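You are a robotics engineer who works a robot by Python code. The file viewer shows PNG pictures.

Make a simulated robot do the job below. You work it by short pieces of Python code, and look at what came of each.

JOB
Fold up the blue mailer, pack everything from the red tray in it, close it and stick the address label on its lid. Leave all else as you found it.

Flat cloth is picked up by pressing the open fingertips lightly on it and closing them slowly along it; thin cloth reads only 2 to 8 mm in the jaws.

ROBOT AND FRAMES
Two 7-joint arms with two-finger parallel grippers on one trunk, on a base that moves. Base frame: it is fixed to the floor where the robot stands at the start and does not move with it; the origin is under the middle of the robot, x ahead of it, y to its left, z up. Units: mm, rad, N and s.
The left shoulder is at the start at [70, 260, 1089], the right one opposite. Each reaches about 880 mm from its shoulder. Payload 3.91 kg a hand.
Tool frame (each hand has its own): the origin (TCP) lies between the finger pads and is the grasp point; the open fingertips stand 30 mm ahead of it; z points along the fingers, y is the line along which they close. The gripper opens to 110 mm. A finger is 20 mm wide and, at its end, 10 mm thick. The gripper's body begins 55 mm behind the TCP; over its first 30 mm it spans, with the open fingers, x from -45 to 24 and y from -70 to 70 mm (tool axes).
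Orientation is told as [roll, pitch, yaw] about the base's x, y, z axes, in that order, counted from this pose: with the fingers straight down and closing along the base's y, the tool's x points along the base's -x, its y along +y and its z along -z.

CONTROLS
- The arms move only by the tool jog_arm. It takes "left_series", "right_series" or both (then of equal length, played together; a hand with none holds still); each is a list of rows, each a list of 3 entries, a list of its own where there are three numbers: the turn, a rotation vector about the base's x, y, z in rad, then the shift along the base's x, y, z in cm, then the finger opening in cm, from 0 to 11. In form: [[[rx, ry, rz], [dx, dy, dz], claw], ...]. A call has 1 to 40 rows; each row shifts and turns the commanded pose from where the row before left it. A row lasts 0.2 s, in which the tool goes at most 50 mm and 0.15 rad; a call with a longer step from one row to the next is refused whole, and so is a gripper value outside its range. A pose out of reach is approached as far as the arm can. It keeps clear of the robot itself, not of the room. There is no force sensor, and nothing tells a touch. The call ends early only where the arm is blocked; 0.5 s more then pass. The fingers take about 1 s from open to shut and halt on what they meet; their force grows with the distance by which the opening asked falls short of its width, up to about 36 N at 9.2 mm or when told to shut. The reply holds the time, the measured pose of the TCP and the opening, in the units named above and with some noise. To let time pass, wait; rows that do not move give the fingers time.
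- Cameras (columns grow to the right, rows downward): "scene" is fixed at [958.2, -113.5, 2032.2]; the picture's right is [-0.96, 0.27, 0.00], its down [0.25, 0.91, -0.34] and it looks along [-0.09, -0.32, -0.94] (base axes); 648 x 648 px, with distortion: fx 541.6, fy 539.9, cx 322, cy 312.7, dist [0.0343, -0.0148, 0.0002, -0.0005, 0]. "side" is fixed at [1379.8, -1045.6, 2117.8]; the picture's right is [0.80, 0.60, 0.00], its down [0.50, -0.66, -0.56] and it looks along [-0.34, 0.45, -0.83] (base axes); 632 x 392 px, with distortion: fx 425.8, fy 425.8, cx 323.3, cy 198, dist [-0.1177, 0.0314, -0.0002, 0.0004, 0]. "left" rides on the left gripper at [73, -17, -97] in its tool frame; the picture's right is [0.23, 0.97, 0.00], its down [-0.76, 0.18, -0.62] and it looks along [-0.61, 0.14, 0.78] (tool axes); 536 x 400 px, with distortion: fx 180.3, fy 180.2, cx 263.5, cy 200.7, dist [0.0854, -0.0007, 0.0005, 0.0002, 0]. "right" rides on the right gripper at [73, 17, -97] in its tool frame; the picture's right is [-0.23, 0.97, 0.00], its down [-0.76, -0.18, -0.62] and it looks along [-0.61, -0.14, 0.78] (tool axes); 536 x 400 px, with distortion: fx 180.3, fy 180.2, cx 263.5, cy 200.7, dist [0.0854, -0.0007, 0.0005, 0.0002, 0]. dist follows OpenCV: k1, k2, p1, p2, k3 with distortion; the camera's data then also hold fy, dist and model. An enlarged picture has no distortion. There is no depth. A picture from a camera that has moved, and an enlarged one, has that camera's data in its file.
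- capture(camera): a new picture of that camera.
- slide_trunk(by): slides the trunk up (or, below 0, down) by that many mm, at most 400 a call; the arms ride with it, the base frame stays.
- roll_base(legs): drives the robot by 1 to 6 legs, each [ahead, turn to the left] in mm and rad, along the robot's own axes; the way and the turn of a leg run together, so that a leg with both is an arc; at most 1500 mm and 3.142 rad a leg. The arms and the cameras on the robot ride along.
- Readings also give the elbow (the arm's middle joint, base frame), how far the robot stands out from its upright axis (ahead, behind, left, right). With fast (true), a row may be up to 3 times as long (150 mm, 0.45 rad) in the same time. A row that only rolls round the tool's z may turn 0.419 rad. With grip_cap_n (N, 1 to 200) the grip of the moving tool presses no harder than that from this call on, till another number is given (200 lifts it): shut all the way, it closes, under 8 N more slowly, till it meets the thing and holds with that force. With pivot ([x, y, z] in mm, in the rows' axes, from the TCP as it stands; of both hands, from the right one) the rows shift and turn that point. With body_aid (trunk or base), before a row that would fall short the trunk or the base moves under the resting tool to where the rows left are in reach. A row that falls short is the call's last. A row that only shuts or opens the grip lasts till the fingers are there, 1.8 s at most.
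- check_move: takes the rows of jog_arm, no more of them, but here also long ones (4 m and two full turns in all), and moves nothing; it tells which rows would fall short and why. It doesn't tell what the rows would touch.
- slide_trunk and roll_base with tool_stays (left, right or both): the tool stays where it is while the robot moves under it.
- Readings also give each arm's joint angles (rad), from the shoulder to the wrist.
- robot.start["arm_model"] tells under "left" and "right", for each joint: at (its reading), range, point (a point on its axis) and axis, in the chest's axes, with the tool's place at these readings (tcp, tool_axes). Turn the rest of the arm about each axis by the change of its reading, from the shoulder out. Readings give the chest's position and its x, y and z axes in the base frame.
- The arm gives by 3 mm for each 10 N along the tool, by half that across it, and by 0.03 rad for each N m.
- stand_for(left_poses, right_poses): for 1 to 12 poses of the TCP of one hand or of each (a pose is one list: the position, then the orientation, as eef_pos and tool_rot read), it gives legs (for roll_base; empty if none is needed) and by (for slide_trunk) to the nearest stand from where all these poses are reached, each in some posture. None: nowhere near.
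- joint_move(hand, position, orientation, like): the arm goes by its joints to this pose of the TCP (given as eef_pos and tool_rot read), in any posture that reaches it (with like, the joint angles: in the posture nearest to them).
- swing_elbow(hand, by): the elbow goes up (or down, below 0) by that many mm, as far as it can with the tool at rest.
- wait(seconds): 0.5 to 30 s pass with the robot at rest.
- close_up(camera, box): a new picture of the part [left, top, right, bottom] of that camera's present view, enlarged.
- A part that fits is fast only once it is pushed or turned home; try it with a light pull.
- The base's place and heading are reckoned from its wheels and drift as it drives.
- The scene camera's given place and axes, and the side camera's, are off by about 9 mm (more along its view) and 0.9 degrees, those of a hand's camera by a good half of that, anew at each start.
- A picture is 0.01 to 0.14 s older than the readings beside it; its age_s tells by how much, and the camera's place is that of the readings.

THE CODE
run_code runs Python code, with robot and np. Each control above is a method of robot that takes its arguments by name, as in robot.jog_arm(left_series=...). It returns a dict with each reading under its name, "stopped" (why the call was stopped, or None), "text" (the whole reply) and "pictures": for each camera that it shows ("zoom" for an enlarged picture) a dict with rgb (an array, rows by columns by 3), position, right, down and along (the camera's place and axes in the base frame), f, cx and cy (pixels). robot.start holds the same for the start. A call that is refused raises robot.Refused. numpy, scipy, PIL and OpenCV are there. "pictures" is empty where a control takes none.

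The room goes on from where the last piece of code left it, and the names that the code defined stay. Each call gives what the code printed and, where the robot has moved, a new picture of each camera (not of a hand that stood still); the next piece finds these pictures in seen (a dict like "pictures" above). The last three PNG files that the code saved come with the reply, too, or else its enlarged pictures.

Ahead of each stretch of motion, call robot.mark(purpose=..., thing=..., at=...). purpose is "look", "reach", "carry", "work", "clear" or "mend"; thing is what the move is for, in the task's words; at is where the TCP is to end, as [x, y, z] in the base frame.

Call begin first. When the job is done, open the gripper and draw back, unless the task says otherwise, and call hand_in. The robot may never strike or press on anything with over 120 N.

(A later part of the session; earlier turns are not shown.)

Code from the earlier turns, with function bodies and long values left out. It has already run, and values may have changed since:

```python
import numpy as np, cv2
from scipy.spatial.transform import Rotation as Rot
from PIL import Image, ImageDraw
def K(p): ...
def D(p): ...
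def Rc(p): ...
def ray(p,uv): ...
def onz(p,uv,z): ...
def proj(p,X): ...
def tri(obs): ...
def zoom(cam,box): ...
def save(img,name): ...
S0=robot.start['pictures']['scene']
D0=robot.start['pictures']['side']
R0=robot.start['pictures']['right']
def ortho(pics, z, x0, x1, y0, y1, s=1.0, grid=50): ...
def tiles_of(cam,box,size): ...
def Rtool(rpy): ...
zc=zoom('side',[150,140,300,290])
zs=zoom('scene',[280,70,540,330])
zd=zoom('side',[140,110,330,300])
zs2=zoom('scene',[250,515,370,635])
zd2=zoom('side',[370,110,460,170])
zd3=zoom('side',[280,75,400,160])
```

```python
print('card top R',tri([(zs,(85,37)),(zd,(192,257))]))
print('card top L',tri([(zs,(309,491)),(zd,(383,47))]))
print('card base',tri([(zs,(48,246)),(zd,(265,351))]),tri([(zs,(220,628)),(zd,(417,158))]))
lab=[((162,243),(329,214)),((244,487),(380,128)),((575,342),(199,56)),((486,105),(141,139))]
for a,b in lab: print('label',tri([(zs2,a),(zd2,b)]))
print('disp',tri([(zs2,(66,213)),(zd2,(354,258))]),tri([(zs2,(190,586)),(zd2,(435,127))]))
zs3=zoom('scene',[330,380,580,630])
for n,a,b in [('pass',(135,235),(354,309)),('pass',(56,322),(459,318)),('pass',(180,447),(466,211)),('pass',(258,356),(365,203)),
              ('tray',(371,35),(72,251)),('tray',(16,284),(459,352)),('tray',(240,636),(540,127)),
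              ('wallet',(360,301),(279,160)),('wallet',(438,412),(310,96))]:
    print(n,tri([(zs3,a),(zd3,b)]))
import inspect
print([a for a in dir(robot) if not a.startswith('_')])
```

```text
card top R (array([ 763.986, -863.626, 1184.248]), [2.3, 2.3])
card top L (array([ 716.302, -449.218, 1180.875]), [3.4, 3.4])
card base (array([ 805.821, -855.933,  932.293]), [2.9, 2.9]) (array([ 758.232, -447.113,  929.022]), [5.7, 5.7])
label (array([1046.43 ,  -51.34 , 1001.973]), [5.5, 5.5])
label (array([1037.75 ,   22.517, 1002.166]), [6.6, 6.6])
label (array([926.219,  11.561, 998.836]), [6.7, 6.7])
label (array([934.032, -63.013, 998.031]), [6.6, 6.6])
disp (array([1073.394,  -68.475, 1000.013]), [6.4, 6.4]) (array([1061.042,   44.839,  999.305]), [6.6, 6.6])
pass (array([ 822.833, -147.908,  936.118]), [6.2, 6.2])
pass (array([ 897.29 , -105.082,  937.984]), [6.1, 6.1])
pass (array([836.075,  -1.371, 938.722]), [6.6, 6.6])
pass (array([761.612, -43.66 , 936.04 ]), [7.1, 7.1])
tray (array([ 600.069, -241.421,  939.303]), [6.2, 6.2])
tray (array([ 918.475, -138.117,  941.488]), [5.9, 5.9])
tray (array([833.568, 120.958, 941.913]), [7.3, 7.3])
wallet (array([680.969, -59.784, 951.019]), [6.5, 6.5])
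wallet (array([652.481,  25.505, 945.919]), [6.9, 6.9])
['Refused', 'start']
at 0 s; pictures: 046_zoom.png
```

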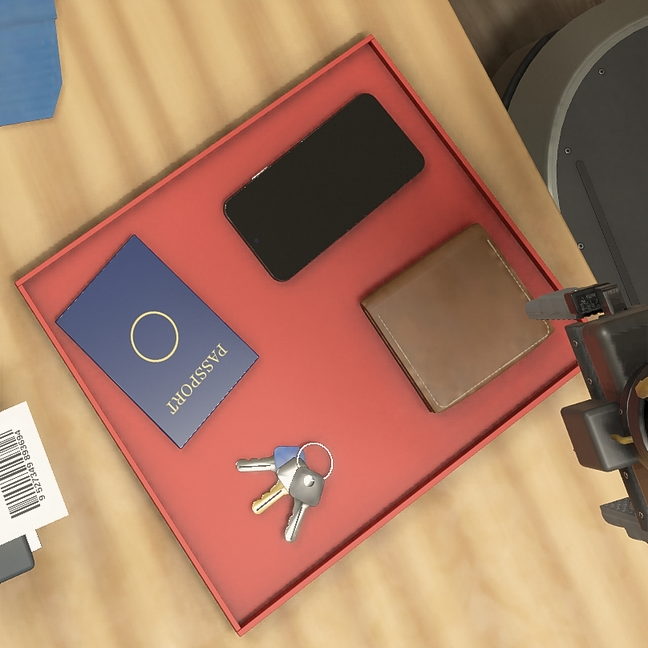

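```python
from scipy.optimize import least_squares
AM=robot.start['arm_model']
def rodr(a,t):
    Kx=np.array([[0,-a[2],a[1]],[a[2],0,-a[0]],[-a[1],a[0],0]])
    return np.eye(3)+np.sin(t)*Kx+(1-np.cos(t))*Kx@Kx
_AM={h:dict(at=np.array(m['at']),P=np.array(m['point']),A=np.array(m['axis'])/np.linalg.norm(m['axis'],axis=1)[:,None],tcp=np.array(m['tcp']),Rt=np.array(m['tool_axes']).T,rng=np.array(m['range'])) for h,m in AM.items()}
def fk(h,q,cp=np.zeros(3),cR=np.eye(3)):
    m=_AM[h];R=cR.copy();t=np.array(cp,float);pts=[];axs=[]
    for i in range(7):
        pts.append(R@m['P'][i]+t);axs.append(R@m['A'][i])
        Ri=rodr(m['A'][i],q[i]-m['at'][i])
        t=t+R@(m['P'][i]-Ri@m['P'][i]);R=R@Ri
    return R@m['tcp']+t,R@m['Rt'],np.array(pts),np.array(axs)
def Rz(a): return rodr([0,0,1],a)
def Ry(a): return rodr([0,1,0],a)
def Rx(a): return rodr([1,0,0],a)
def ik(h,p,R,q0,cp,cR,iters=60,elbow_up=0.0,marg=0.03):
    m=_AM[h];q=np.array(q0,float);lo=m['rng'][:,0]+marg;hi=m['rng'][:,1]-marg
    for it in range(iters):
        pp,RR,P,A=fk(h,q,cp,cR)
        e=np.r_[(p-pp)/300,Rot.from_matrix(R@RR.T).as_rotvec()]
        J=np.r_[np.cross(A,pp-P).T/300,A.T]
        g=np.zeros(7)
        if elbow_up and it<iters-12:
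            g[:3]=np.cross(A[:3],P[3]-P[:3])[:,2]/300*elbow_up
        free=np.ones(7,bool)
        for k in range(3):
            Jf=J*free
            Ji=Jf.T@np.linalg.inv(Jf@Jf.T+0.002*np.eye(6))
            dq=Ji@e+(np.eye(7)-Ji@Jf)@(g*free)
            bad=((q<=lo+1e-6)&(dq<0))|((q>=hi-1e-6)&(dq>0))
            if not bad.any(): break
            free&=~bad
        dq*=min(1,0.3/max(np.abs(dq).max(),1e-9))
        q=np.clip(q+dq,lo,hi)
        if not elbow_up and np.linalg.norm(e)<1e-3: break
    pp,RR,P,A=fk(h,q,cp,cR)
    return q,np.linalg.norm(p-pp),np.linalg.norm(Rot.from_matrix(R@RR.T).as_rotvec())
for h in ('left','right'):
    p,R,P,A=fk(h,np.zeros(7)); print(h,p,'\n',P,'\n',A,'\n',R)
TA=np.array([0.9934,0.115,0]);TT=np.array([-0.115,0.9934,0]);ZT=928.
def at2(a,t,z=0): return TA*a+TT*t+np.array([0,0,z])
def to_at(p): p=np.array(p,float);return np.array([p@TA,p@TT,p[2]])
```

```text
left [  70.094  260.117 -878.099] 
 [[  69.8    188.       0.   ]
 [  69.811  260.4     -0.024]
 [  69.866  260.354 -113.585]
 [ 100.927  260.269 -378.512]
 [  69.996  260.214 -610.584]
 [  70.018  260.219 -688.099]
 [  70.034  260.178 -743.099]] 
 [[ 0. -1.  0.]
 [ 1.  0.  0.]
 [-0.  0.  1.]
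 [ 0. -1.  0.]
 [ 1.  0.  0.]
 [ 0. -1.  0.]
 [-0.  0.  1.]] 
 [[-1. -0.  0.]
 [-0.  1. -0.]
 [-0. -0. -1.]]
right [  69.771 -259.99  -877.959] 
 [[  69.8   -187.6      0.1  ]
 [  69.801 -259.9      0.1  ]
 [  69.831 -259.884 -113.464]
 [ 100.856 -260.02  -378.339]
 [  69.847 -259.951 -610.389]
 [  69.894 -260.055 -687.959]
 [  69.86  -260.018 -742.959]] 
 [[ 0. -1.  0.]
 [-1. -0. -0.]
 [ 0. -0. -1.]
 [-0. -1.  0.]
 [-1.  0. -0.]
 [-0. -1.  0.]
 [ 0. -0. -1.]] 
 [[-1.  0.  0.]
 [ 0.  1. -0.]
 [-0. -0. -1.]]
at 0 s; pictures: none, as the robot has not moved
```

```python
a=zoom('left',[140,135,229,202]);b=zoom('left',[300,165,389,232])
c=zoom('right',[150,160,239,227]);d=zoom('right',[315,135,404,202])
save(np.vstack([np.hstack([a['rgb'],b['rgb']]),np.hstack([c['rgb'],d['rgb']])]),'a.png')
e=zoom('side',[165,70,225,115]); save(e,'b.png')
f=zoom('side',[300,30,360,75]); save(f,'c.png')
```

```text
at 0 s; pictures: a.png, b.png, c.png
```

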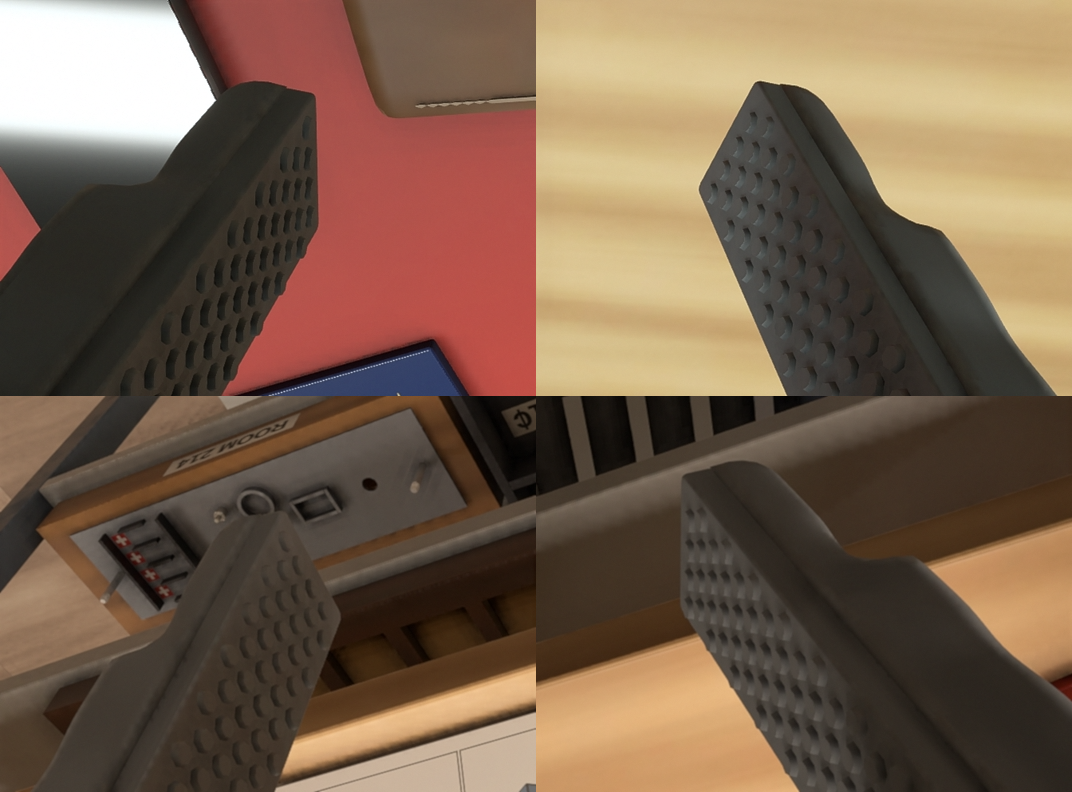

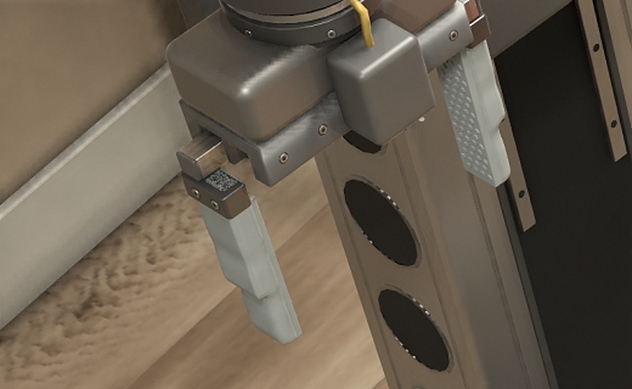

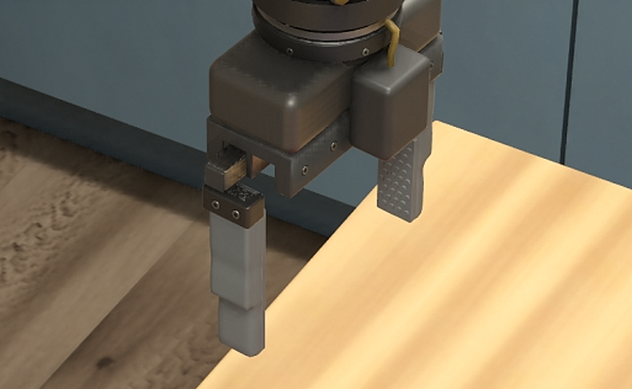

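```python
RD=np.diag([-1.,1,-1])
class Box: pass
B=Box(); B.c=np.array([985.,-460.,928.]); B.th=np.radians(-5.7)
def bp(u,v,w=0): return B.c+Rz(B.th)@np.array([u,v,w],float)
def to_b(p): return (np.array(p,float)-B.c)@Rz(B.th)
def bR(pitch=0,roll=0,yaw=0,spin=0):
    # spin about the tool's own axis first, then pitch (tip away from robot, +), roll (tip toward +v, +), yaw; degrees
    return Rz(B.th)@Rz(np.radians(yaw))@Rx(np.radians(roll))@Ry(-np.radians(pitch))@Rz(np.radians(spin))@RD
cardpts=np.array([at2(518+142*s,t,928+255*s) for s in np.linspace(0,1,16) for t in np.linspace(-943,-528,22)])
def segd(P,a,b):
    d=b-a;s=np.clip((P-a)@d/(d@d),0,1);return np.linalg.norm(P-a-s[:,None]*d,axis=1)
def card_clear(h,q,cp,cR):
    p,R,P,A=fk(h,q,cp,cR)
    caps=[(P[1],P[3],65),(P[3],P[4],58),(P[4],P[5],55),(P[5],p-R[:,2]*120,50),
          (p+R@[-10,-50,-85],p+R@[-10,50,-85],45),(p+R@[73,0,-100],p+R@[40,0,-100],30)]
    return min(segd(cardpts,a,b).min()-r for a,b,r in caps)
rng=np.random.default_rng(0)
def best_ik(h,p,R,cp,cR,n=5):
    best=None
    seeds=[np.array([1.3,0.5,0,1.0,0,-0.8,0]),np.array([1.0,1.3,-0.8,1.0,-0.5,-0.5,0]),np.array([0.3,1.8,0.3,1.2,-1,0.5,2]),_AM[h]['at'],np.array([2.0,0.2,-2.2,0.8,-1.2,1.0,2.3])]
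    for s in seeds[:n]:
        q,e,er=ik(h,p,R,s,cp,cR,iters=50,elbow_up=0.3)
        c=card_clear(h,q,cp,cR); sc=-(e+100*er)*20+min(c,100)
        if best is None or sc>best[0]: best=(sc,q,e,er,c)
    return best
def tipTCP(tip,R): return tip-R[:,2]*30
poses=[('front lift','left',(-106,70,0),dict(spin=90)),('front over','left',(7,70,55),dict(spin=90)),
 ('hold R','right',(0,-80,0),dict(pitch=20)),('hold L','left',(0,80,0),dict(pitch=25)),
 ('Lbear','left',(115,142,0),dict(pitch=45)),('Rbear','right',(115,-142,0),dict(pitch=40)),
 ('Ltip','left',(-30,243,0),dict(pitch=20)),('Rtip','right',(0,-243,0),dict(pitch=10)),
 ('Lroll','left',(0,100,10),dict(pitch=20)),('Rroll','right',(0,-100,10),dict(pitch=20))]
for tr,hd,cz in [(-570,0,1250),(-480,0,1250),(-480,-10,1250),(-400,-15,1250)]:
    cp=at2(215,tr,cz);cR=Rz(np.radians(6.6+hd)); print('stand',tr,hd,cz)
    for n,h,tp,o in poses:
        R=bR(**o);p=tipTCP(bp(*tp),R)
        sc,q,e,er,c=best_ik(h,p,R,cp,cR,3)
        print('  %-10s err %.0f %.2f clear %.0f'%(n,e,er,c),q.round(2))
print(onz(D0,[(110,132),(173,172),(275,58)],0))
```

```text
stand -570 0 1250
  front lift err 31 0.06 clear 63 [ 0.8  -0.23 -0.17  1.21 -0.09 -1.98  1.72]
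  front over err 1 0.00 clear 53 [ 1.41 -0.28 -0.04  0.18  0.   -1.6   1.64]
  hold R     err 0 0.00 clear 35 [ 1.72 -0.04 -2.16  1.08 -1.04  0.06  2.97]
  hold L     err 0 0.00 clear 90 [ 1.83 -0.05 -2.54  1.17 -0.52  0.18  2.78]
  Lbear      err 0 0.00 clear 160 [ 1.16  0.08 -0.8   0.64 -0.57 -0.67  1.02]
  Rbear      err 0 0.00 clear 21 [ 1.7   0.02 -2.39  1.01 -0.74 -0.17  2.93]
  Ltip       err 0 0.00 clear 152 [ 0.91 -0.03  0.28  1.08 -0.92 -1.7   0.5 ]
  Rtip       err 0 0.00 clear 58 [ 1.9   0.23 -2.5   1.36 -0.75  0.3   2.97]
  Lroll      err 0 0.00 clear 108 [ 1.83 -0.04 -2.54  1.07 -0.57  0.34  2.71]
  Rroll      err 0 0.00 clear 43 [ 1.75  0.02 -2.13  1.16 -1.06  0.03  2.97]
stand -480 0 1250
  front lift err 9 0.01 clear 82 [ 0.87 -0.35 -0.28  1.06 -0.   -1.98  1.8 ]
  front over err 29 0.03 clear 97 [ 1.44 -0.37 -0.04  0.13 -0.23 -1.56  1.96]
  hold R     err 0 0.00 clear 47 [ 1.79  0.14 -2.28  1.27 -0.91  0.06  2.97]
  hold L     err 0 0.00 clear 98 [ 0.89 -0.29 -0.36  1.01  0.05 -1.51  0.2 ]
  Lbear      err 0 0.00 clear 150 [ 1.26 -0.18 -0.86  0.28 -0.43 -0.57  0.97]
  Rbear      err 0 0.00 clear 27 [ 1.74  0.2  -2.46  1.13 -0.62 -0.18  2.87]
  Ltip       err 0 0.00 clear 200 [ 0.87 -0.12  0.04  1.13 -0.53 -1.68  0.35]
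  Rtip       err 0 0.00 clear 53 [ 1.91  0.4  -2.54  1.35 -0.74  0.3   2.8 ]
  Lroll      err 0 0.00 clear 103 [ 0.96 -0.3  -0.29  0.93  0.12 -1.58  0.09]
  Rroll      err 0 0.00 clear 53 [ 1.83  0.19 -2.3   1.33 -0.9   0.05  2.97]
stand -480 -10 1250
  front lift err 39 0.08 clear 93 [ 0.76 -0.17 -0.26  1.28  0.13 -1.98  1.72]
  front over err 0 0.00 clear 62 [ 1.47 -0.3  -0.01  0.07  0.66 -1.53  1.18]
  hold R     err 0 0.00 clear 22 [ 1.78 -0.17 -2.45  1.   -0.76  0.29  2.97]
  hold L     err 0 0.00 clear 106 [ 0.78 -0.12 -0.32  1.3   0.2  -1.66  0.1 ]
  Lbear      err 0 0.00 clear 169 [ 1.62  0.13 -2.33  0.92 -0.49 -0.16  2.53]
  Rbear      err 0 0.00 clear -31 [ 1.54 -0.01 -2.03  0.69 -0.77 -0.2   2.4 ]
  Ltip       err 0 0.00 clear 171 [ 0.77 -0.05  0.28  1.39 -0.61 -1.83  0.32]
  Rtip       err 0 0.00 clear 32 [ 1.83  0.11 -2.54  1.08 -0.71  0.47  2.76]
  Lroll      err 0 0.00 clear 125 [ 1.86  0.01 -2.54  1.19 -0.61  0.26  2.87]
  Rroll      err 0 0.00 clear 31 [ 1.82 -0.12 -2.45  1.07 -0.75  0.27  2.97]
stand -400 -15 1250
  front lift err 31 0.06 clear 105 [ 0.81 -0.22 -0.26  1.2   0.11 -1.98  1.85]
  front over err 0 0.00 clear 99 [ 1.47 -0.28 -0.02  0.07  0.26 -1.54  1.64]
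  hold R     err 0 0.00 clear 11 [ 1.77 -0.17 -2.54  0.93 -0.66  0.37  2.88]
  hold L     err 0 0.00 clear 104 [ 1.81 -0.05 -2.47  1.15 -0.69  0.13  2.97]
  Lbear      err 0 0.00 clear 179 [ 1.59  0.09 -2.25  0.84 -0.59 -0.2   2.55]
  Rbear      err 0 0.00 clear -48 [ 1.41 -0.12 -1.52  0.18 -0.73 -0.23  1.7 ]
  Ltip       err 0 0.00 clear 228 [ 0.72 -0.01  0.05  1.46 -0.18 -1.83  0.18]
  Rtip       err 0 0.00 clear 8 [ 1.73  0.07 -2.54  0.78 -0.76  0.62  2.51]
  Lroll      err 0 0.00 clear 126 [ 1.84 -0.05 -2.54  1.11 -0.66  0.3   2.96]
  Rroll      err 0 0.00 clear 20 [ 1.8  -0.12 -2.54  0.98 -0.65  0.36  2.87]
[[-1014.214  -355.155     0.   ]
 [ -377.004  -318.396     0.   ]
 [ -604.675   935.669     0.   ]]
at 0 s; pictures: none, as the robot has not moved
```

```python
za=zoom('scene',[500,360,648,508]);zb=zoom('side',[185,90,295,200])
a=ortho([za],250,-350,400,-350,350,0.9);b=ortho([zb],250,-350,400,-350,350,0.9)
save(np.hstack([a,b]),'a.png')
zr=zoom('right',[100,0,536,200])
save(np.vstack([ortho([R0],z,150,750,-1150,500,0.6,100) for z in (0,150,300)]),'b.png')
```

```text
at 0 s; pictures: a.png, b.png
```

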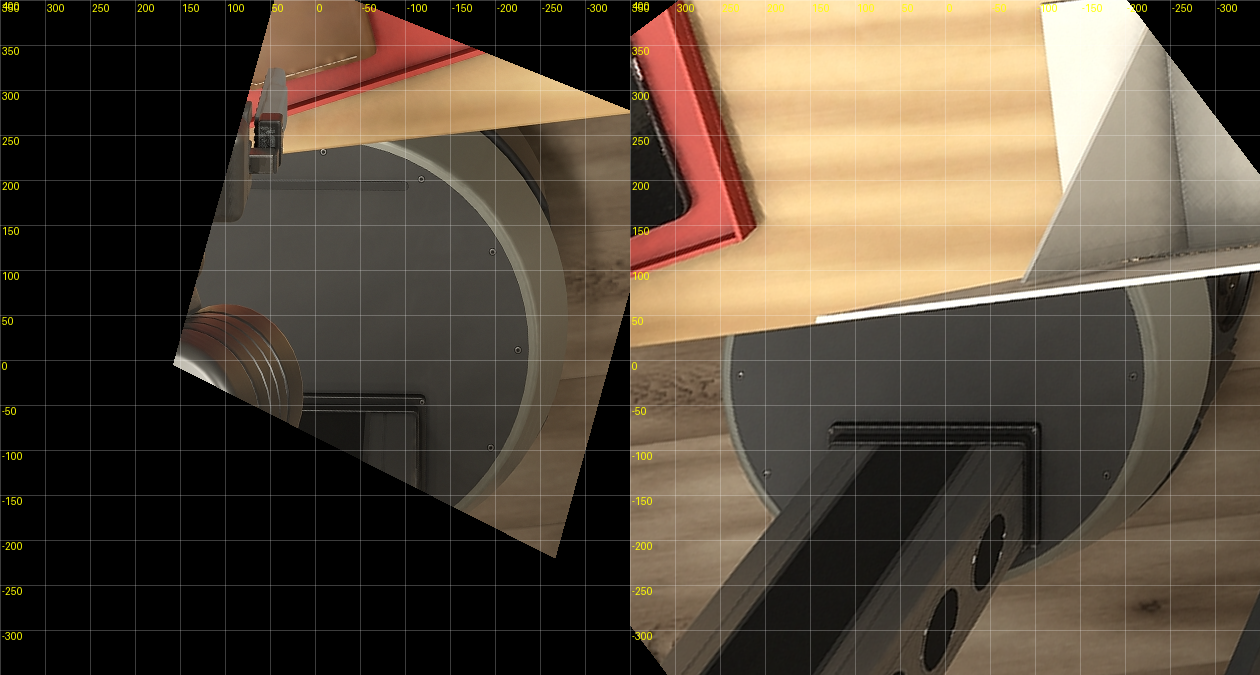

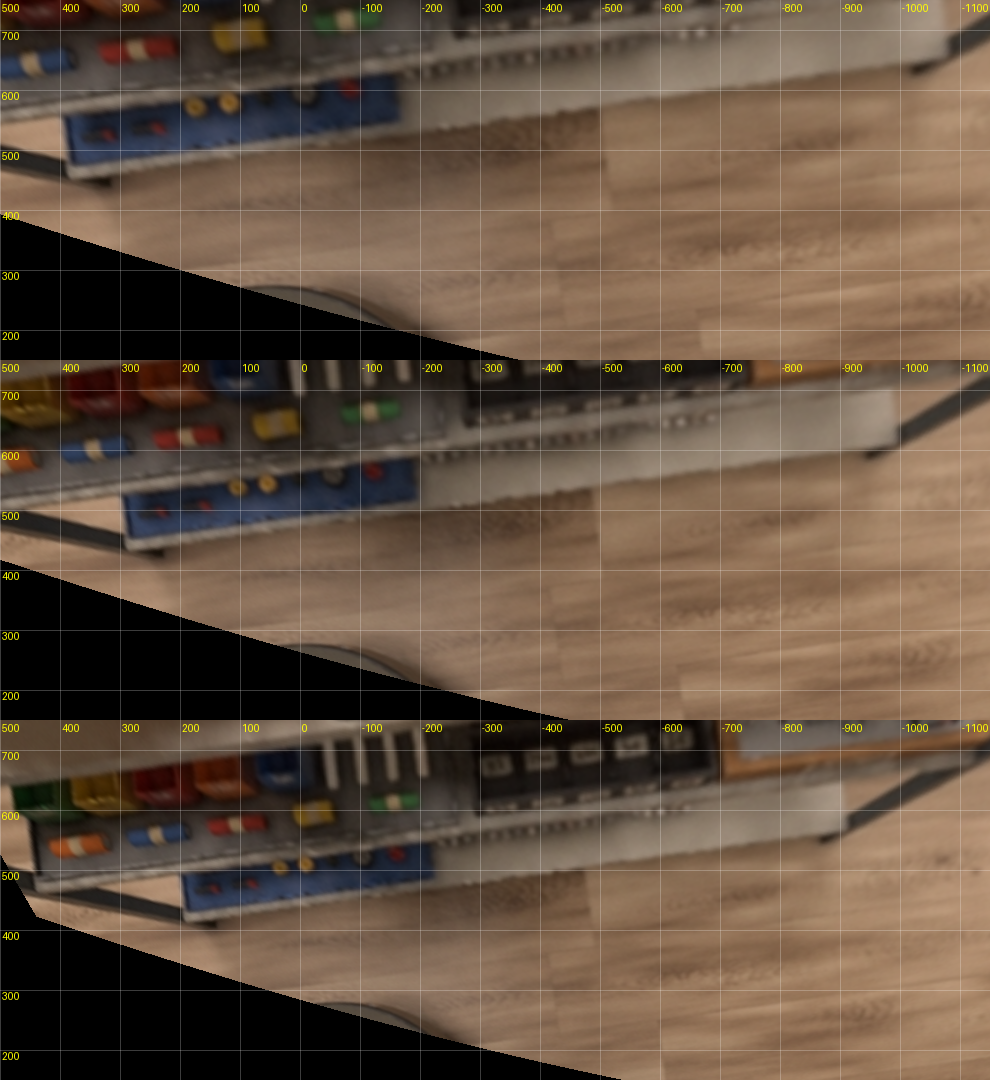

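```python
def best_ik(h,p,R,cp,cR,n=3):
    best=None
    seeds=[np.array([1.8,0.1,-2.3,1.1,-0.8,0.2,0.]),np.array([1.8,0.1,-2.3,1.1,-0.8,0.2,2.5]),np.array([1.3,0.6,-1.2,1.0,-0.8,-0.6,-1.5])]
    for s in seeds[:n]:
        q,e,er=ik(h,p,R,s,cp,cR,iters=40,elbow_up=0.3)
        c=card_clear(h,q,cp,cR); sc=-(e+100*er)*20+min(c,100)
        if best is None or sc>best[0]: best=(sc,q,e,er,c)
    return best
c0,th0=B.c.copy(),B.th
P1=[('front lift','left',(-150,60,0),dict(spin=-90)),('front over','left',(-35,60,55),dict(spin=-90)),('hold R','right',(20,-70,0),dict(pitch=15,spin=180))]
P2=[('hold R','right',(0,-70,0),dict(pitch=10,spin=180)),('hold L','left',(0,70,0),dict(pitch=10,spin=180)),
 ('Lbear','left',(115,170,0),dict(pitch=25,spin=180)),('Rbear','right',(115,-170,0),dict(pitch=25,spin=180)),
 ('Ltip','left',(0,280,0),dict(pitch=0,spin=180)),('Rtip','right',(0,-280,0),dict(pitch=0,spin=180)),
 ('Lroll','left',(0,100,10),dict(pitch=0,spin=180)),('Rroll','right',(0,-100,10),dict(pitch=0,spin=180)),('Rrollhi','right',(0,-60,150),dict(pitch=0,spin=180))]
for tr,hd,cz in [(-570,0,1250),(-570,0,1330),(-500,0,1290),(-500,8,1290)]:
    cp=at2(200,tr,cz);cR=Rz(np.radians(6.6+hd)); print('stand',tr,hd,cz)
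    for PP,(c,th) in ((P1,(c0,th0)),(P2,(at2(840,-590,928),np.radians(6.6)))):
      B.c,B.th=c,th
      for n,h,tp,o in PP:
        R=bR(**o);p=tipTCP(bp(*tp),R)
        sc,q,e,er,c=best_ik(h,p,R,cp,cR,3)
        print('  %-10s err %.0f %.2f clear %.0f'%(n,e,er,c),q.round(2))
B.c,B.th=c0,th0
r=robot.check_move(right_series=[[[0,0,0],[10,0,5],11]])
print(r)
r=robot.capture(camera='scene');print(r['text'])
```

```text
stand -570 0 1250
  front lift err 0 0.00 clear 52 [ 1.95 -0.06 -2.54  1.41 -0.63  0.51  1.32]
  front over err 0 0.00 clear 85 [ 1.47 -0.21 -0.06  0.07 -0.86 -1.52 -0.71]
  hold R     err 0 0.00 clear 17 [ 1.71 -0.22 -2.54  0.72 -0.82  0.54 -0.15]
  hold R     err 0 0.00 clear 37 [ 1.92 -0.06 -2.54  1.35 -0.63  0.36 -0.07]
  hold L     err 0 0.00 clear 39 [ 1.91 -0.16 -2.54  1.28 -0.63  0.41 -0.02]
  Lbear      err 0 0.00 clear 123 [ 1.74  0.07 -2.35  1.03 -0.75  0.13 -0.44]
  Rbear      err 0 0.00 clear 40 [ 1.81  0.1  -2.54  1.12 -0.58  0.18 -0.36]
  Ltip       err 0 0.00 clear 190 [ 1.89  0.24 -2.54  1.26 -0.78  0.54 -0.48]
  Rtip       err 0 0.00 clear 51 [ 1.88  0.32 -2.54  1.25 -0.8   0.53 -0.57]
  Lroll      err 0 0.00 clear 71 [ 1.86 -0.11 -2.5   1.1  -0.76  0.66 -0.22]
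  Rroll      err 0 0.00 clear 55 [ 1.89 -0.03 -2.54  1.18 -0.72  0.63 -0.23]
  Rrollhi    err 0 0.00 clear 125 [ 2.13 -0.13 -2.54  1.13 -0.77  0.9  -0.2 ]
stand -570 0 1330
  front lift err 0 0.00 clear 58 [ 1.76 -0.07 -2.54  1.29 -0.64  0.42  1.26]
  front over err 0 0.00 clear 89 [ 1.36 -0.22 -0.16  0.07 -0.65 -1.39 -0.9 ]
  hold R     err 0 0.00 clear 5 [ 1.31 -0.22 -0.79  0.07 -0.88 -0.86 -1.6 ]
  hold R     err 0 0.00 clear 47 [ 1.73 -0.06 -2.49  1.23 -0.68  0.25 -0.15]
  hold L     err 0 0.00 clear 51 [ 1.66 -0.11 -2.34  1.1  -0.83  0.23 -0.23]
  Lbear      err 0 0.00 clear 120 [ 1.61 -0.   -2.54  0.92 -0.56  0.16 -0.35]
  Rbear      err 0 0.00 clear 49 [ 1.63  0.08 -2.54  0.97 -0.53  0.13 -0.4 ]
  Ltip       err 0 0.00 clear 195 [ 1.7   0.24 -2.49  1.14 -0.77  0.45 -0.54]
  Rtip       err 0 0.00 clear 63 [ 1.71  0.29 -2.54  1.14 -0.73  0.47 -0.58]
  Lroll      err 0 0.00 clear 83 [ 1.56 -0.09 -2.14  0.8  -1.14  0.38 -0.6 ]
  Rroll      err 0 0.00 clear 66 [ 1.71 -0.05 -2.54  1.07 -0.71  0.55 -0.27]
  Rrollhi    err 0 0.00 clear 125 [ 1.99 -0.12 -2.54  1.15 -0.72  0.76 -0.17]
stand -500 0 1290
  front lift err 0 0.00 clear 50 [ 1.82 -0.22 -2.53  1.21 -0.64  0.54  1.36]
  front over err 2 0.00 clear 72 [ 1.34 -0.37 -0.09  0.2  -0.12 -1.55 -1.28]
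  hold R     err 0 0.00 clear 43 [ 1.69 -0.07 -2.54  0.86 -0.74  0.42 -0.17]
  hold R     err 0 0.00 clear 47 [ 1.85  0.09 -2.54  1.39 -0.63  0.25 -0.2 ]
  hold L     err 0 0.00 clear 42 [ 1.65 -0.25 -2.21  0.9  -1.01  0.29 -0.3 ]
  Lbear      err 0 0.00 clear 117 [ 1.67 -0.15 -2.54  0.86 -0.64  0.24 -0.27]
  Rbear      err 0 0.00 clear 45 [ 1.73  0.23 -2.54  1.09 -0.52  0.14 -0.48]
  Ltip       err 0 0.00 clear 194 [ 1.8   0.1  -2.54  1.2  -0.72  0.52 -0.36]
  Rtip       err 0 0.00 clear 52 [ 1.78  0.42 -2.54  1.14 -0.8   0.52 -0.74]
  Lroll      err 0 0.00 clear 64 [ 1.72 -0.29 -2.54  0.84 -0.79  0.73 -0.2 ]
  Rroll      err 0 0.00 clear 66 [ 1.82  0.1  -2.54  1.21 -0.73  0.53 -0.35]
  Rrollhi    err 0 0.00 clear 125 [ 2.08  0.03 -2.54  1.25 -0.77  0.76 -0.28]
stand -500 8 1290
  front lift err 1 0.00 clear 45 [ 1.62 -0.37 -2.19  0.76 -1.13  0.48  0.87]
  front over err 54 0.16 clear 101 [ 1.76 -0.37 -2.54  0.71 -0.65  0.8   1.13]
  hold R     err 0 0.00 clear 75 [ 1.77  0.15 -2.54  1.14 -0.72  0.27 -0.08]
  hold R     err 0 0.00 clear 61 [ 1.88  0.3  -2.54  1.57 -0.67  0.13 -0.17]
  hold L     err 16 0.05 clear 49 [ 1.47 -0.37 -1.72  0.58 -1.27 -0.09 -0.76]
  Lbear      err 0 0.00 clear 125 [ 1.33 -0.35 -0.73  0.07 -0.63 -0.81 -2.04]
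  Rbear      err 0 0.00 clear 64 [ 1.79  0.46 -2.54  1.3  -0.55  0.01 -0.48]
  Ltip       err 0 0.00 clear 182 [ 1.72 -0.12 -2.54  0.92 -0.77  0.67 -0.46]
  Rtip       err 0 0.00 clear 65 [ 1.85  0.66 -2.54  1.32 -0.84  0.39 -0.73]
  Lroll      err 26 0.08 clear 70 [ 1.74 -0.37 -2.54  0.86 -0.66  0.71 -0.17]
  Rroll      err 0 0.00 clear 83 [ 1.87  0.32 -2.54  1.41 -0.74  0.4  -0.31]
  Rrollhi    err 0 0.00 clear 125 [ 2.14  0.24 -2.54  1.45 -0.81  0.64 -0.24]
{'stopped': None, 'text': 'right hand would fall short: row 1 (row 1: joint 2, 5 at its end (1 is at the shoulder); short by 22.0 mm and 0.0 rad; another posture of the arm reaches the last pose; with body_aid the robot looks for a place from which the rows are in reach)', 'right hand would fall short': 'row 1 (row 1: joint 2, 5 at its end (1 is at the shoulder); short by 22.0 mm and 0.0 rad; another posture of the arm reaches the last pose; with body_aid the robot looks for a place from which the rows are in reach)', 'pictures': {}}
taken
at 0 s; pictures: scene, side
```

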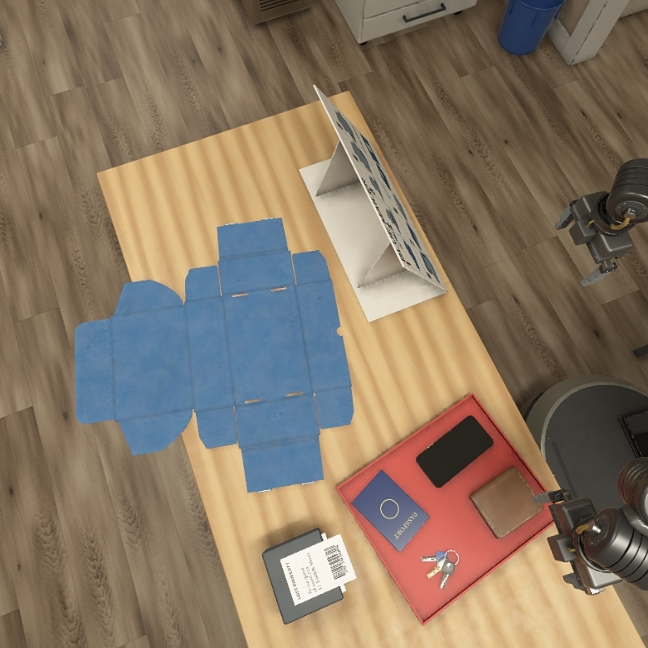

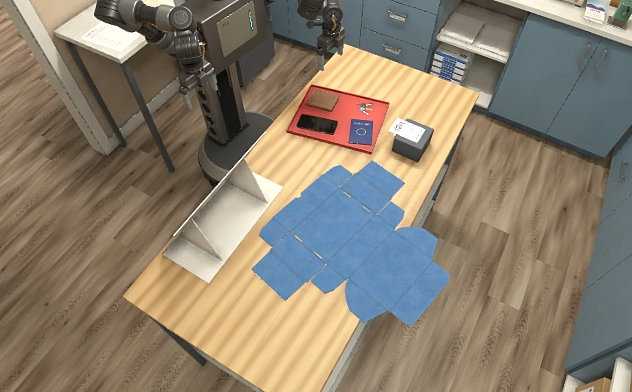

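```python
def mark_pts(z,pts,col=(255,0,0),r=4):
    im=Image.fromarray(z['rgb'].copy() if isinstance(z,dict) else z.copy());d=ImageDraw.Draw(im)
    for u,v in np.array(pts).reshape(-1,2):
        d.line([(u-r,v),(u+r,v)],fill=col);d.line([(u,v-r),(u,v+r)],fill=col)
    return np.array(im)
def zoom_at(cam,X,half=None,ref=None):
    p=ref if ref is not None else robot.capture(camera=cam)['pictures'][cam]
    uv=proj(p,X).mean(0);H,W=p['rgb'].shape[:2]
    hw=half or W/12; hh=hw*H/W
    u=np.clip(uv[0],hw,W-hw);v=np.clip(uv[1],hh,H-hh)
    return zoom(cam,[u-hw,v-hh,u+hw,v+hh])
def tips_of(st,h):
    R=Rtool(st[h+'_tool_rot']);p=np.array(st[h+'_eef_pos']);o=st[h+'_opening']/2
    return np.array([p+R@np.array([sx*10,sy*o,30]) for sy in(-1,1) for sx in(-1,1)])
st=robot.start
Z0={}
for h in ('left','right'):
    T=tips_of(st,h)
    Z0[h,h,0]=zoom_at(h,T[:2],ref=st['pictures'][h]);Z0[h,h,1]=zoom_at(h,T[2:],ref=st['pictures'][h])
    for c in ('scene','side'): Z0[c,h]=zoom_at(c,T,ref=st['pictures'][c])
TL,TR=tips_of(st,'left'),tips_of(st,'right')
def mk(z,T): return mark_pts(z,proj(z,T))
save(np.vstack([np.hstack([mk(Z0[h,h,0],T),mk(Z0[h,h,1],T)]) for h,T in (('left',TL),('right',TR))]),'a.png')
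save(np.hstack([mk(Z0['scene','left'],TL),mk(Z0['scene','right'],TR)]),'b.png')
save(np.hstack([mk(Z0['side','left'],TL),mk(Z0['side','right'],TR)]),'c.png')
for k,z in Z0.items(): print(k,z['rgb'].shape,proj(z,TL if k[1]=='left' else TR).round(1).tolist())
```

```text
('left', 'left', 0) (396, 536, 3) [[263.9, 268.8], [262.3, 127.1], [1035.1, 419.5], [1096.8, 305.0]]
('left', 'left', 1) (396, 536, 3) [[-509.6, 106.9], [-511.2, -31.4], [243.5, 254.1], [303.7, 142.3]]
('scene', 'left') (648, 648, 3) [[208.8, 121.4], [275.6, 100.8], [373.3, 542.8], [442.6, 520.5]]
('side', 'left') (389, 632, 3) [[277.9, 247.7], [253.5, 235.5], [376.6, 161.8], [352.5, 150.3]]
('right', 'right', 0) (396, 536, 3) [[291.6, 253.4], [231.5, 140.5], [1055.7, 106.4], [1058.0, -32.9]]
('right', 'right', 1) (396, 536, 3) [[-488.3, 414.4], [-548.0, 302.2], [270.7, 268.3], [273.0, 129.9]]
('scene', 'right') (648, 648, 3) [[224.3, 181.9], [281.3, 167.2], [368.1, 484.6], [426.8, 468.8]]
('side', 'right') (389, 632, 3) [[268.6, 254.9], [246.0, 240.9], [398.6, 156.0], [376.2, 142.9]]
at 0 s; pictures: a.png, b.png, c.png
```

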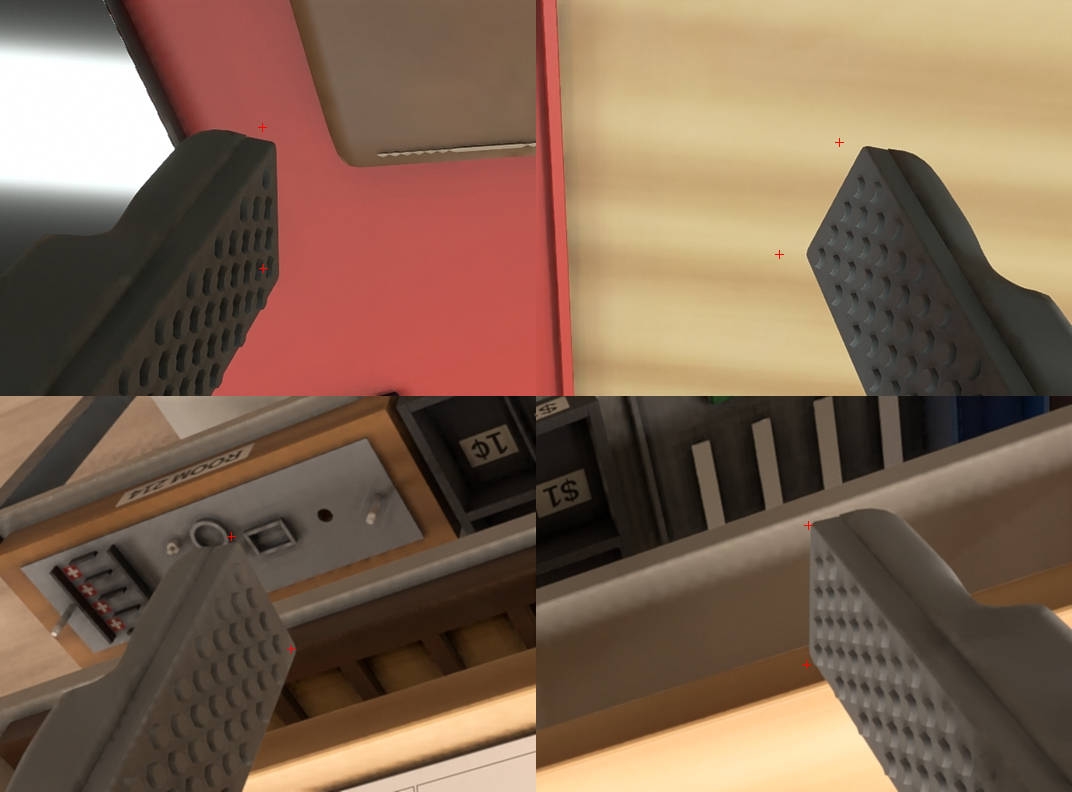

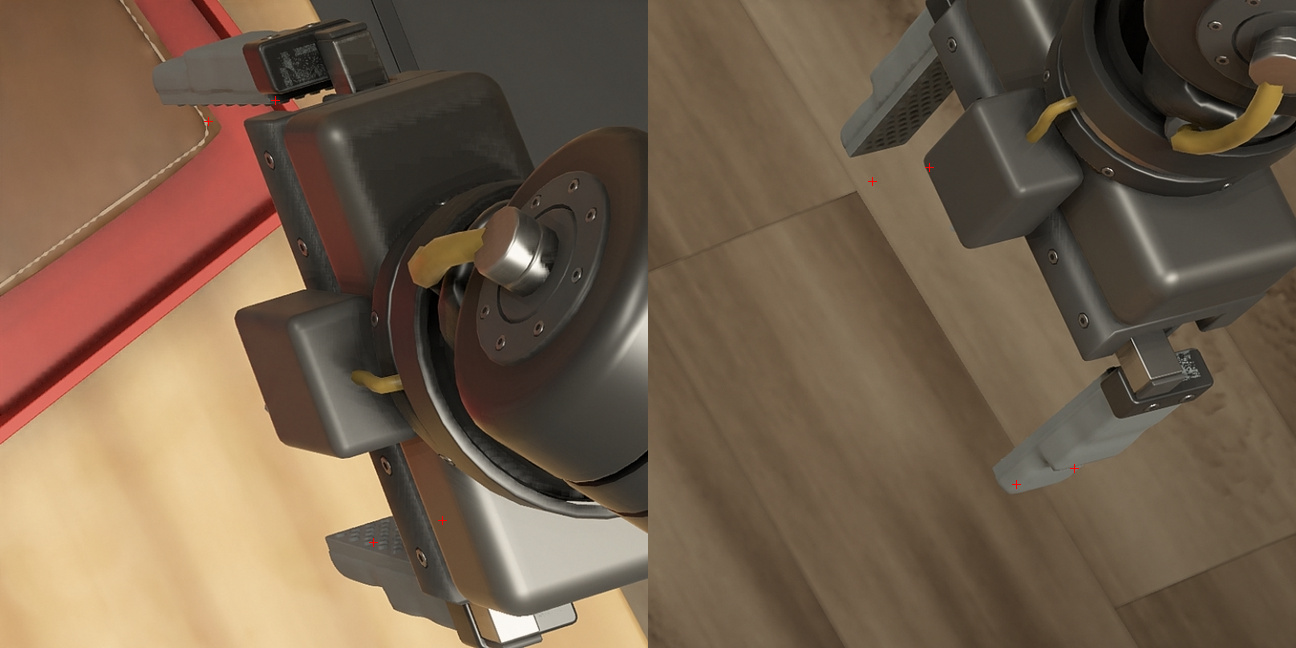

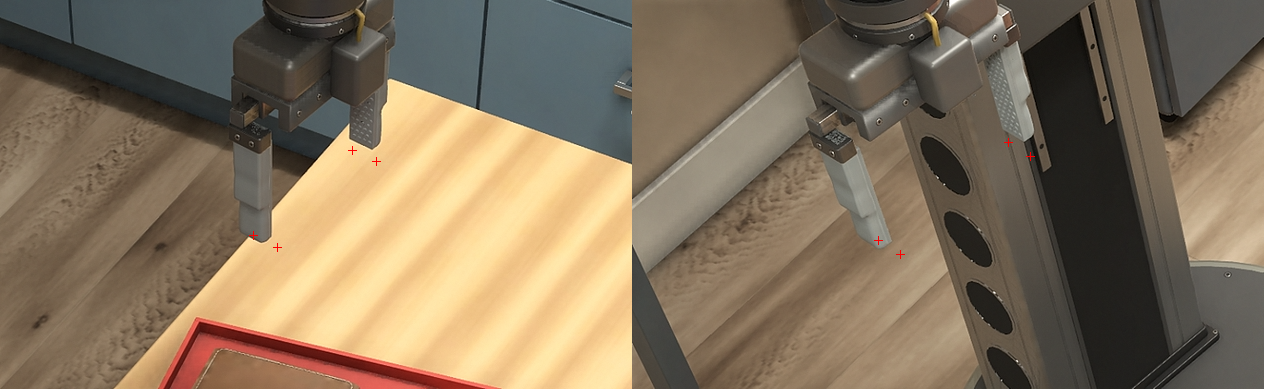

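```python
zl1=zoom('left',[10,15,300,240]);save(zl1,'a.png')
zl2=zoom('left',[150,160,300,272]);save(zl2,'b.png')
zs4=zoom('scene',[210,210,320,320]);zs5=zoom('scene',[225,385,335,495])
zd4=zoom('side',[240,225,345,305]);zd5=zoom('side',[320,150,425,230])
save(np.vstack([np.hstack([zs4['rgb'],zs5['rgb']])[:,:1264],np.hstack([zd4['rgb'],zd5['rgb']])]),'c.png')
```

```text
at 0 s; pictures: a.png, b.png, c.png
```

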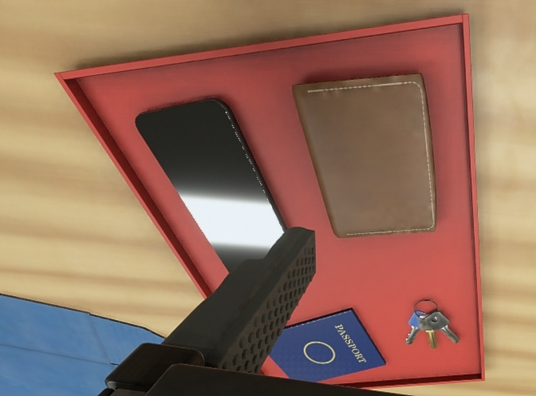

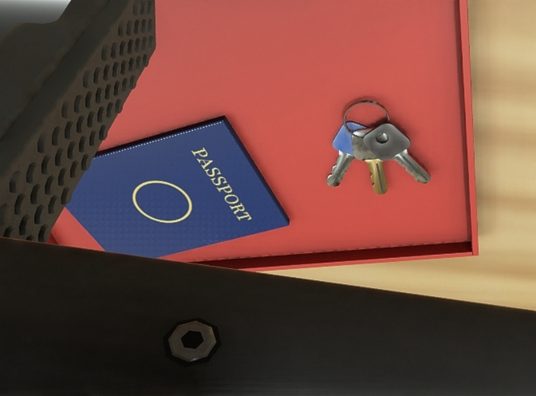

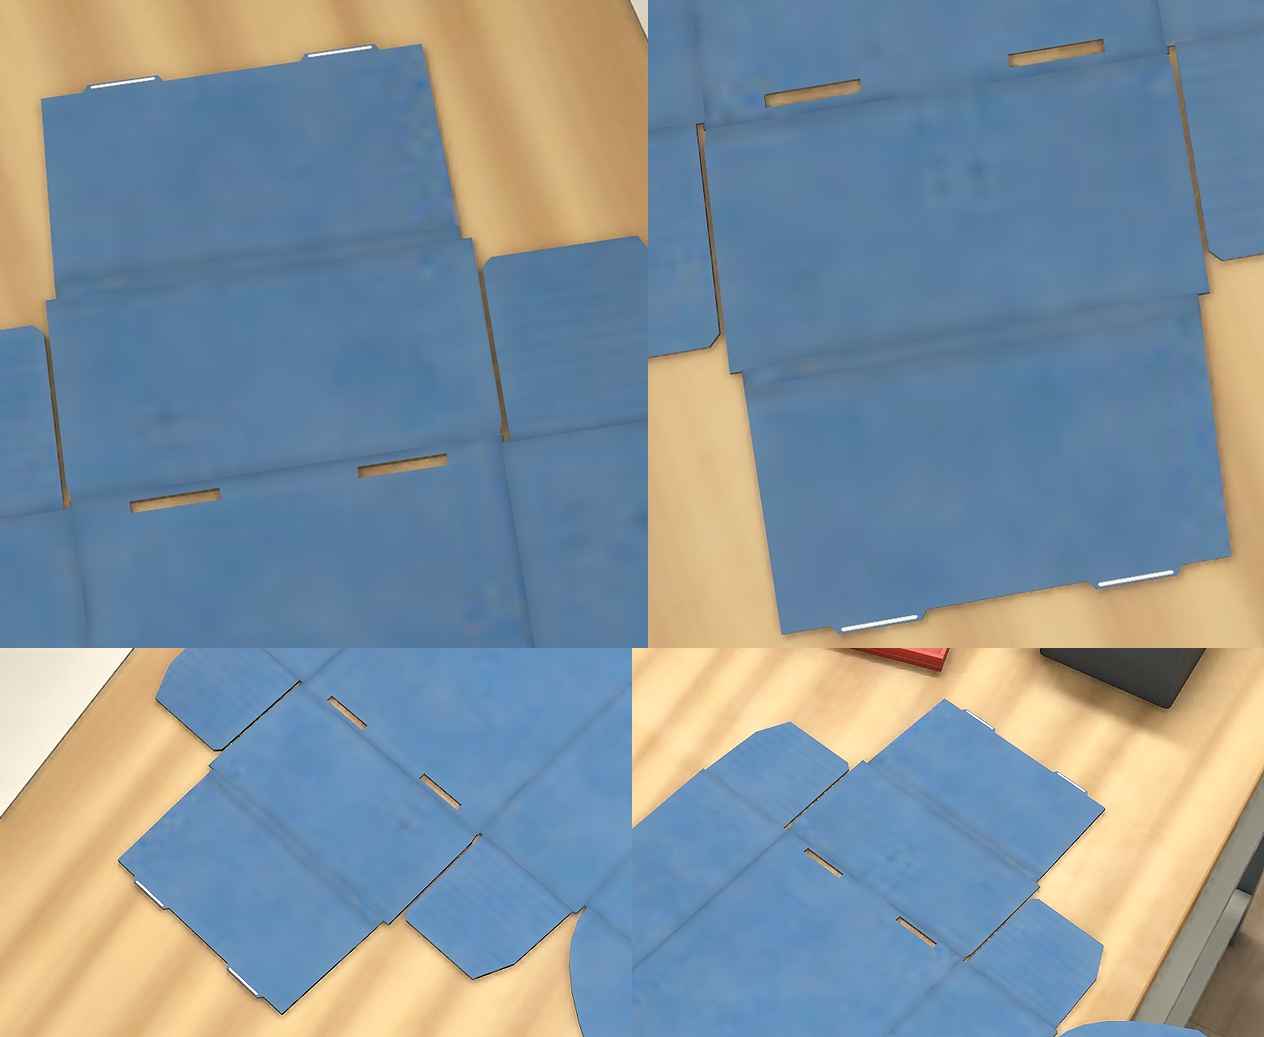

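```python
CAMS=['scene','side','left','right']
def lite(p): return {k:v for k,v in p.items() if k!='rgb'}
def fixp(p,cam,x=None,epoch=None):
    x=CAL if x is None else x
    i=CAMS.index(cam);c=x[6*i:6*i+6]
    R=Rc(p);U,_,Vt=np.linalg.svd(R);R=U@Vt
    pos=np.array(p['position'],float)+c[:3]@R
    R=Rot.from_rotvec(c[3:]/1000).as_matrix()@R
    e=EPOCH if epoch is None else epoch
    if i<2 and e>0:
        s=x[24+3*(e-1):27+3*(e-1)];M=Rz(s[2]/1000);piv=np.array([950,-450,0.])
        pos=M@(pos-piv)+piv+np.array([s[0],s[1],0]);R=R@M.T
    q=dict(p);q['position']=pos;q['right'],q['down'],q['along']=R
    return q
EPOCH=0;CAL=np.zeros(24+9)
KN=[]  # known: cam,pic,epoch,X,uv,sigma_mm
FE={}  # name: [(cam,pic,epoch,uv)], all static points, in epoch-0 frame
FZ={}  # name: group with common height
def kn(cam,p,X,uv,s=0.7): KN.append((cam,lite(p),EPOCH,np.array(X,float),np.array(uv,float),s))
def fe(n,cam,p,uv): FE.setdefault(n,[]).append((cam,lite(p),EPOCH,np.array(uv,float)))
for h in ('left','right'):
    R=Rtool(st[h+'_tool_rot']);p=st['pictures'][h]
    print(h,(p['position']-st[h+'_eef_pos'])@R,Rc(p)@R, Z0[h,h,0]['position'],Z0[h,h,1]['position'])
for k,i,uv in [(0,0,(279,272)),(0,1,(276,141)),(1,2,(270,254)),(1,3,(329,145))]: kn('left',Z0['left','left',k],TL[i],uv,0.5)
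for k,i,uv in [(0,0,(296,250)),(0,1,(236,140)),(1,2,(274,264)),(1,3,(275,126))]: kn('right',Z0['right','right',k],TR[i],uv,0.5)
for i,uv in [(0,(160,105)),(2,(326,536))]: kn('scene',Z0['scene','left'],TL[i],uv,1)
for i,uv in [(0,(202,157)),(1,(255,144)),(2,(345,468))]: kn('scene',Z0['scene','right'],TR[i],uv,1)
for i,uv in [(0,(271,237)),(2,(372,150)),(3,(350,141))]: kn('side',Z0['side','left'],TL[i],uv,1)
for i,uv in [(0,(259,243)),(2,(395,143)),(3,(374,131))]: kn('side',Z0['side','right'],TR[i],uv,1)
for n,a,b in [('bRb',(41,98),(282,365)),('bRf',(422,44),(118,211)),('bRb2',(46,300),(388,275)),('bRf2',(472,238),(209,117)),('sRb',(175,500),(440,143)),('sRf',(402,466),(347,64))]:
    fe(n,'scene',zs4,a);fe(n,'side',zd4,b);FZ[n]='blank'
for n,a,b in [('bLb',(133,634),(473,159)),('bLf',(583,557),(312,50)),('bLb2',(82,373),(407,238)),('bLf2',(561,293),(231,112)),('sLb',(164,93),(284,284)),('sLf',(408,54),(191,215))]:
    fe(n,'scene',zs5,a);fe(n,'side',zd5,b);FZ[n]='blank'
for i,(a,b) in enumerate(lab): fe('lab%d'%i,'scene',zs2,a);fe('lab%d'%i,'side',zd2,b)
for n,a,b in [('p0',(135,235),(354,309)),('p1',(56,322),(459,318)),('p2',(180,447),(466,211)),('p3',(258,356),(365,203)),('t0',(371,35),(72,251)),('t1',(16,284),(459,352)),('t2',(240,636),(540,127))]:
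    fe(n,'scene',zs3,a);fe(n,'side',zd3,b);FZ[n]=n[0]
fe('t0','left',zl1,(54,73));fe('t2','left',zl2,(478,254));fe('p2','left',zl2,(290,222));fe('p3','left',zl2,(221,120))
fe('t3','left',zl1,(469,13));fe('t3','side',zd3,(184,43));FZ['t3']='t'
for n,a,b in [('cTR',(85,37),(192,257)),('cTL',(309,491),(383,47)),('cBR',(48,246),(265,351)),('cBL',(220,628),(417,158))]:
    fe(n,'scene',zs,a);fe(n,'side',zd,b);FZ[n]=n[:2]
EXTRA=[]
def toep(X,x,e):
    if e==0: return X
    s=x[24+3*(e-1):27+3*(e-1)];piv=np.array([950,-450,0.])
    return Rz(s[2]/1000)@(X-piv)+piv+np.array([s[0],s[1],0])
def solve_cal():
    global CAL,PT
    names=list(FE);groups=sorted(set(FZ.values()))
    X0=np.array([tri([(fixp(p,c,epoch=e),uv) for c,p,e,uv in FE[n]])[0] for n in names])
    nk=[[ (np.array(uv)-[p['cx'],p['cy']])/p['f'] if 'dist' not in p else cv2.undistortPoints(np.array(uv).reshape(1,1,2),K(p),D(p)).ravel() for c,p,e,uv in FE[n]] for n in names]
    def err(q,X,n):
        c=Rc(q)@(X-q['position']);return c[:2]-n*c[2]
    def res(y):
        x=y[:len(CAL)];X=y[len(CAL):].reshape(-1,3);r=[]
        r.append(x[:24]/np.array([6,6,10,10,10,10]*2+[3,3,3,6,6,6]*2));r.append(x[24:]/20)
        for c,p,e,Xk,uv,s in KN: r.append(err(fixp(p,c,x,e),Xk,(uv-[p['cx'],p['cy']])/p['f'])/s)
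        for n,Xn,nn in zip(names,X,nk):
            for (c,p,e,uv),n_ in zip(FE[n],nn): r.append(err(fixp(p,c,x,e),toep(Xn,x,e),n_)/(1.0 if c in('left','right') else 0.7))
        for g in groups:
            z=np.array([X[names.index(n),2] for n in names if FZ.get(n)==g]);r.append((z-z.mean())/0.4)
            for gg,zz in EXTRA:
                if gg==g: r.append([(z.mean()-zz)/0.3])
        return np.concatenate(r)
    s=least_squares(res,np.r_[CAL,X0.ravel()],loss='soft_l1',f_scale=1.5,max_nfev=15)
    CAL=s.x[:len(CAL)];PT={n:toep(X,CAL,EPOCH) for n,X in zip(names,s.x[len(CAL):].reshape(-1,3))}
    print('rms',np.sqrt(np.mean(s.fun**2)),'max',np.abs(s.fun).max());print(CAL[:24].reshape(4,6),CAL[24:])
    return s
s=solve_cal()
for n in PT: print(n,PT[n].round(1),to_at(PT[n]).round(0))
S0c=fixp(S0,'scene');zt=PT['sLb'][2]-1.5
E=onz(S0c,[(350,91),(500,375),(640,636),(97,173),(246,640)],zt);print(E,E@TA)
```

```text
left [ 73.303 -15.903 -97.389] [[ 0.228  0.974  0.001]
 [-0.762  0.179 -0.622]
 [-0.606  0.141  0.783]] [ 522.4   22.4 1198.2] [ 522.4   22.4 1198.2]
right [ 74.015  15.324 -97.885] [[-0.225  0.974 -0.   ]
 [-0.763 -0.177 -0.622]
 [-0.606 -0.14   0.783]] [ 297.  -398.3 1217.6] [ 297.  -398.3 1217.6]
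rms 3.021425887671747 max 12.206433123467555
[[ 2.463 -4.184 -3.68   3.447 -3.46   5.863]
 [-3.11  -8.119 -4.079  6.865 -5.366  3.807]
 [-2.417 -0.81  -0.922  6.571  9.562  0.192]
 [-0.472  0.449 -0.329  0.071  0.264 -0.615]] [ 0. -0.  0.  0. -0.  0. -0.  0.  0.]
bRb [1024.3 -756.2  926.7] [ 931. -869.  927.]
bRf [ 875.5 -741.3  926.6] [ 785. -837.  927.]
bRb2 [1039.7 -671.1  926.7] [ 956. -786.  927.]
bRf2 [ 877.4 -655.   926.5] [ 796. -752.  926.]
sRb [1009.9 -578.7  926.6] [ 937. -691.  927.]
sRf [ 925.  -570.   926.5] [ 853. -673.  927.]
bLb [1082.9 -172.6  926.6] [1056. -296.  927.]
bLf [ 933.6 -158.4  926.5] [ 909. -265.  926.]
bLb2 [1081.2 -259.7  926.5] [1044. -382.  927.]
bLf2 [ 918.3 -242.9  926.4] [ 884. -347.  926.]
sLb [1033.6 -344.3  926.5] [ 987. -461.  926.]
sLf [ 948.4 -335.7  926.4] [ 904. -443.  926.]
lab0 [1044.6  -46.2  997.1] [1032. -166.  997.]
lab1 [1035.7   27.1  997.9] [1032.  -92.  998.]
lab2 [923.3  15.9 994.4] [919. -90. 994.]
lab3 [931.5 -59.1 993.9] [ 919. -166.  994.]
p0 [ 818.5 -142.8  922.3] [ 797. -236.  922.]
p1 [893.7 -98.9 923.1] [ 876. -201.  923.]
p2 [829.4   7.6 926.7] [825. -88. 927.]
p3 [755.4 -38.2 927.4] [ 746. -125.  927.]
t0 [ 592.9 -236.4  924.5] [ 562. -303.  925.]
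t1 [ 915.5 -132.5  921.8] [ 894. -237.  922.]
t2 [825.  133.2 927.8] [835.  37. 928.]
t3 [503.5  29.  924.7] [504. -29. 925.]
cTR [ 762.2 -863.7 1182.2] [ 658. -946. 1182.]
cTL [ 714.7 -448.3 1181.9] [ 658. -527. 1182.]
cBR [ 804.1 -856.1  927. ] [ 700. -943.  927.]
cBL [ 756.1 -445.7  926.8] [ 700. -530.  927.]
[[  619.986 -1048.027   924.995]
 [  523.899  -260.342   924.995]
 [  461.455   247.026   924.995]
 [ 1267.285  -970.707   924.995]
 [ 1139.565    69.567   924.995]] [ 495.371  490.502  486.817 1147.289 1140.044]
at 0 s; pictures: none, as the robot has not moved
```

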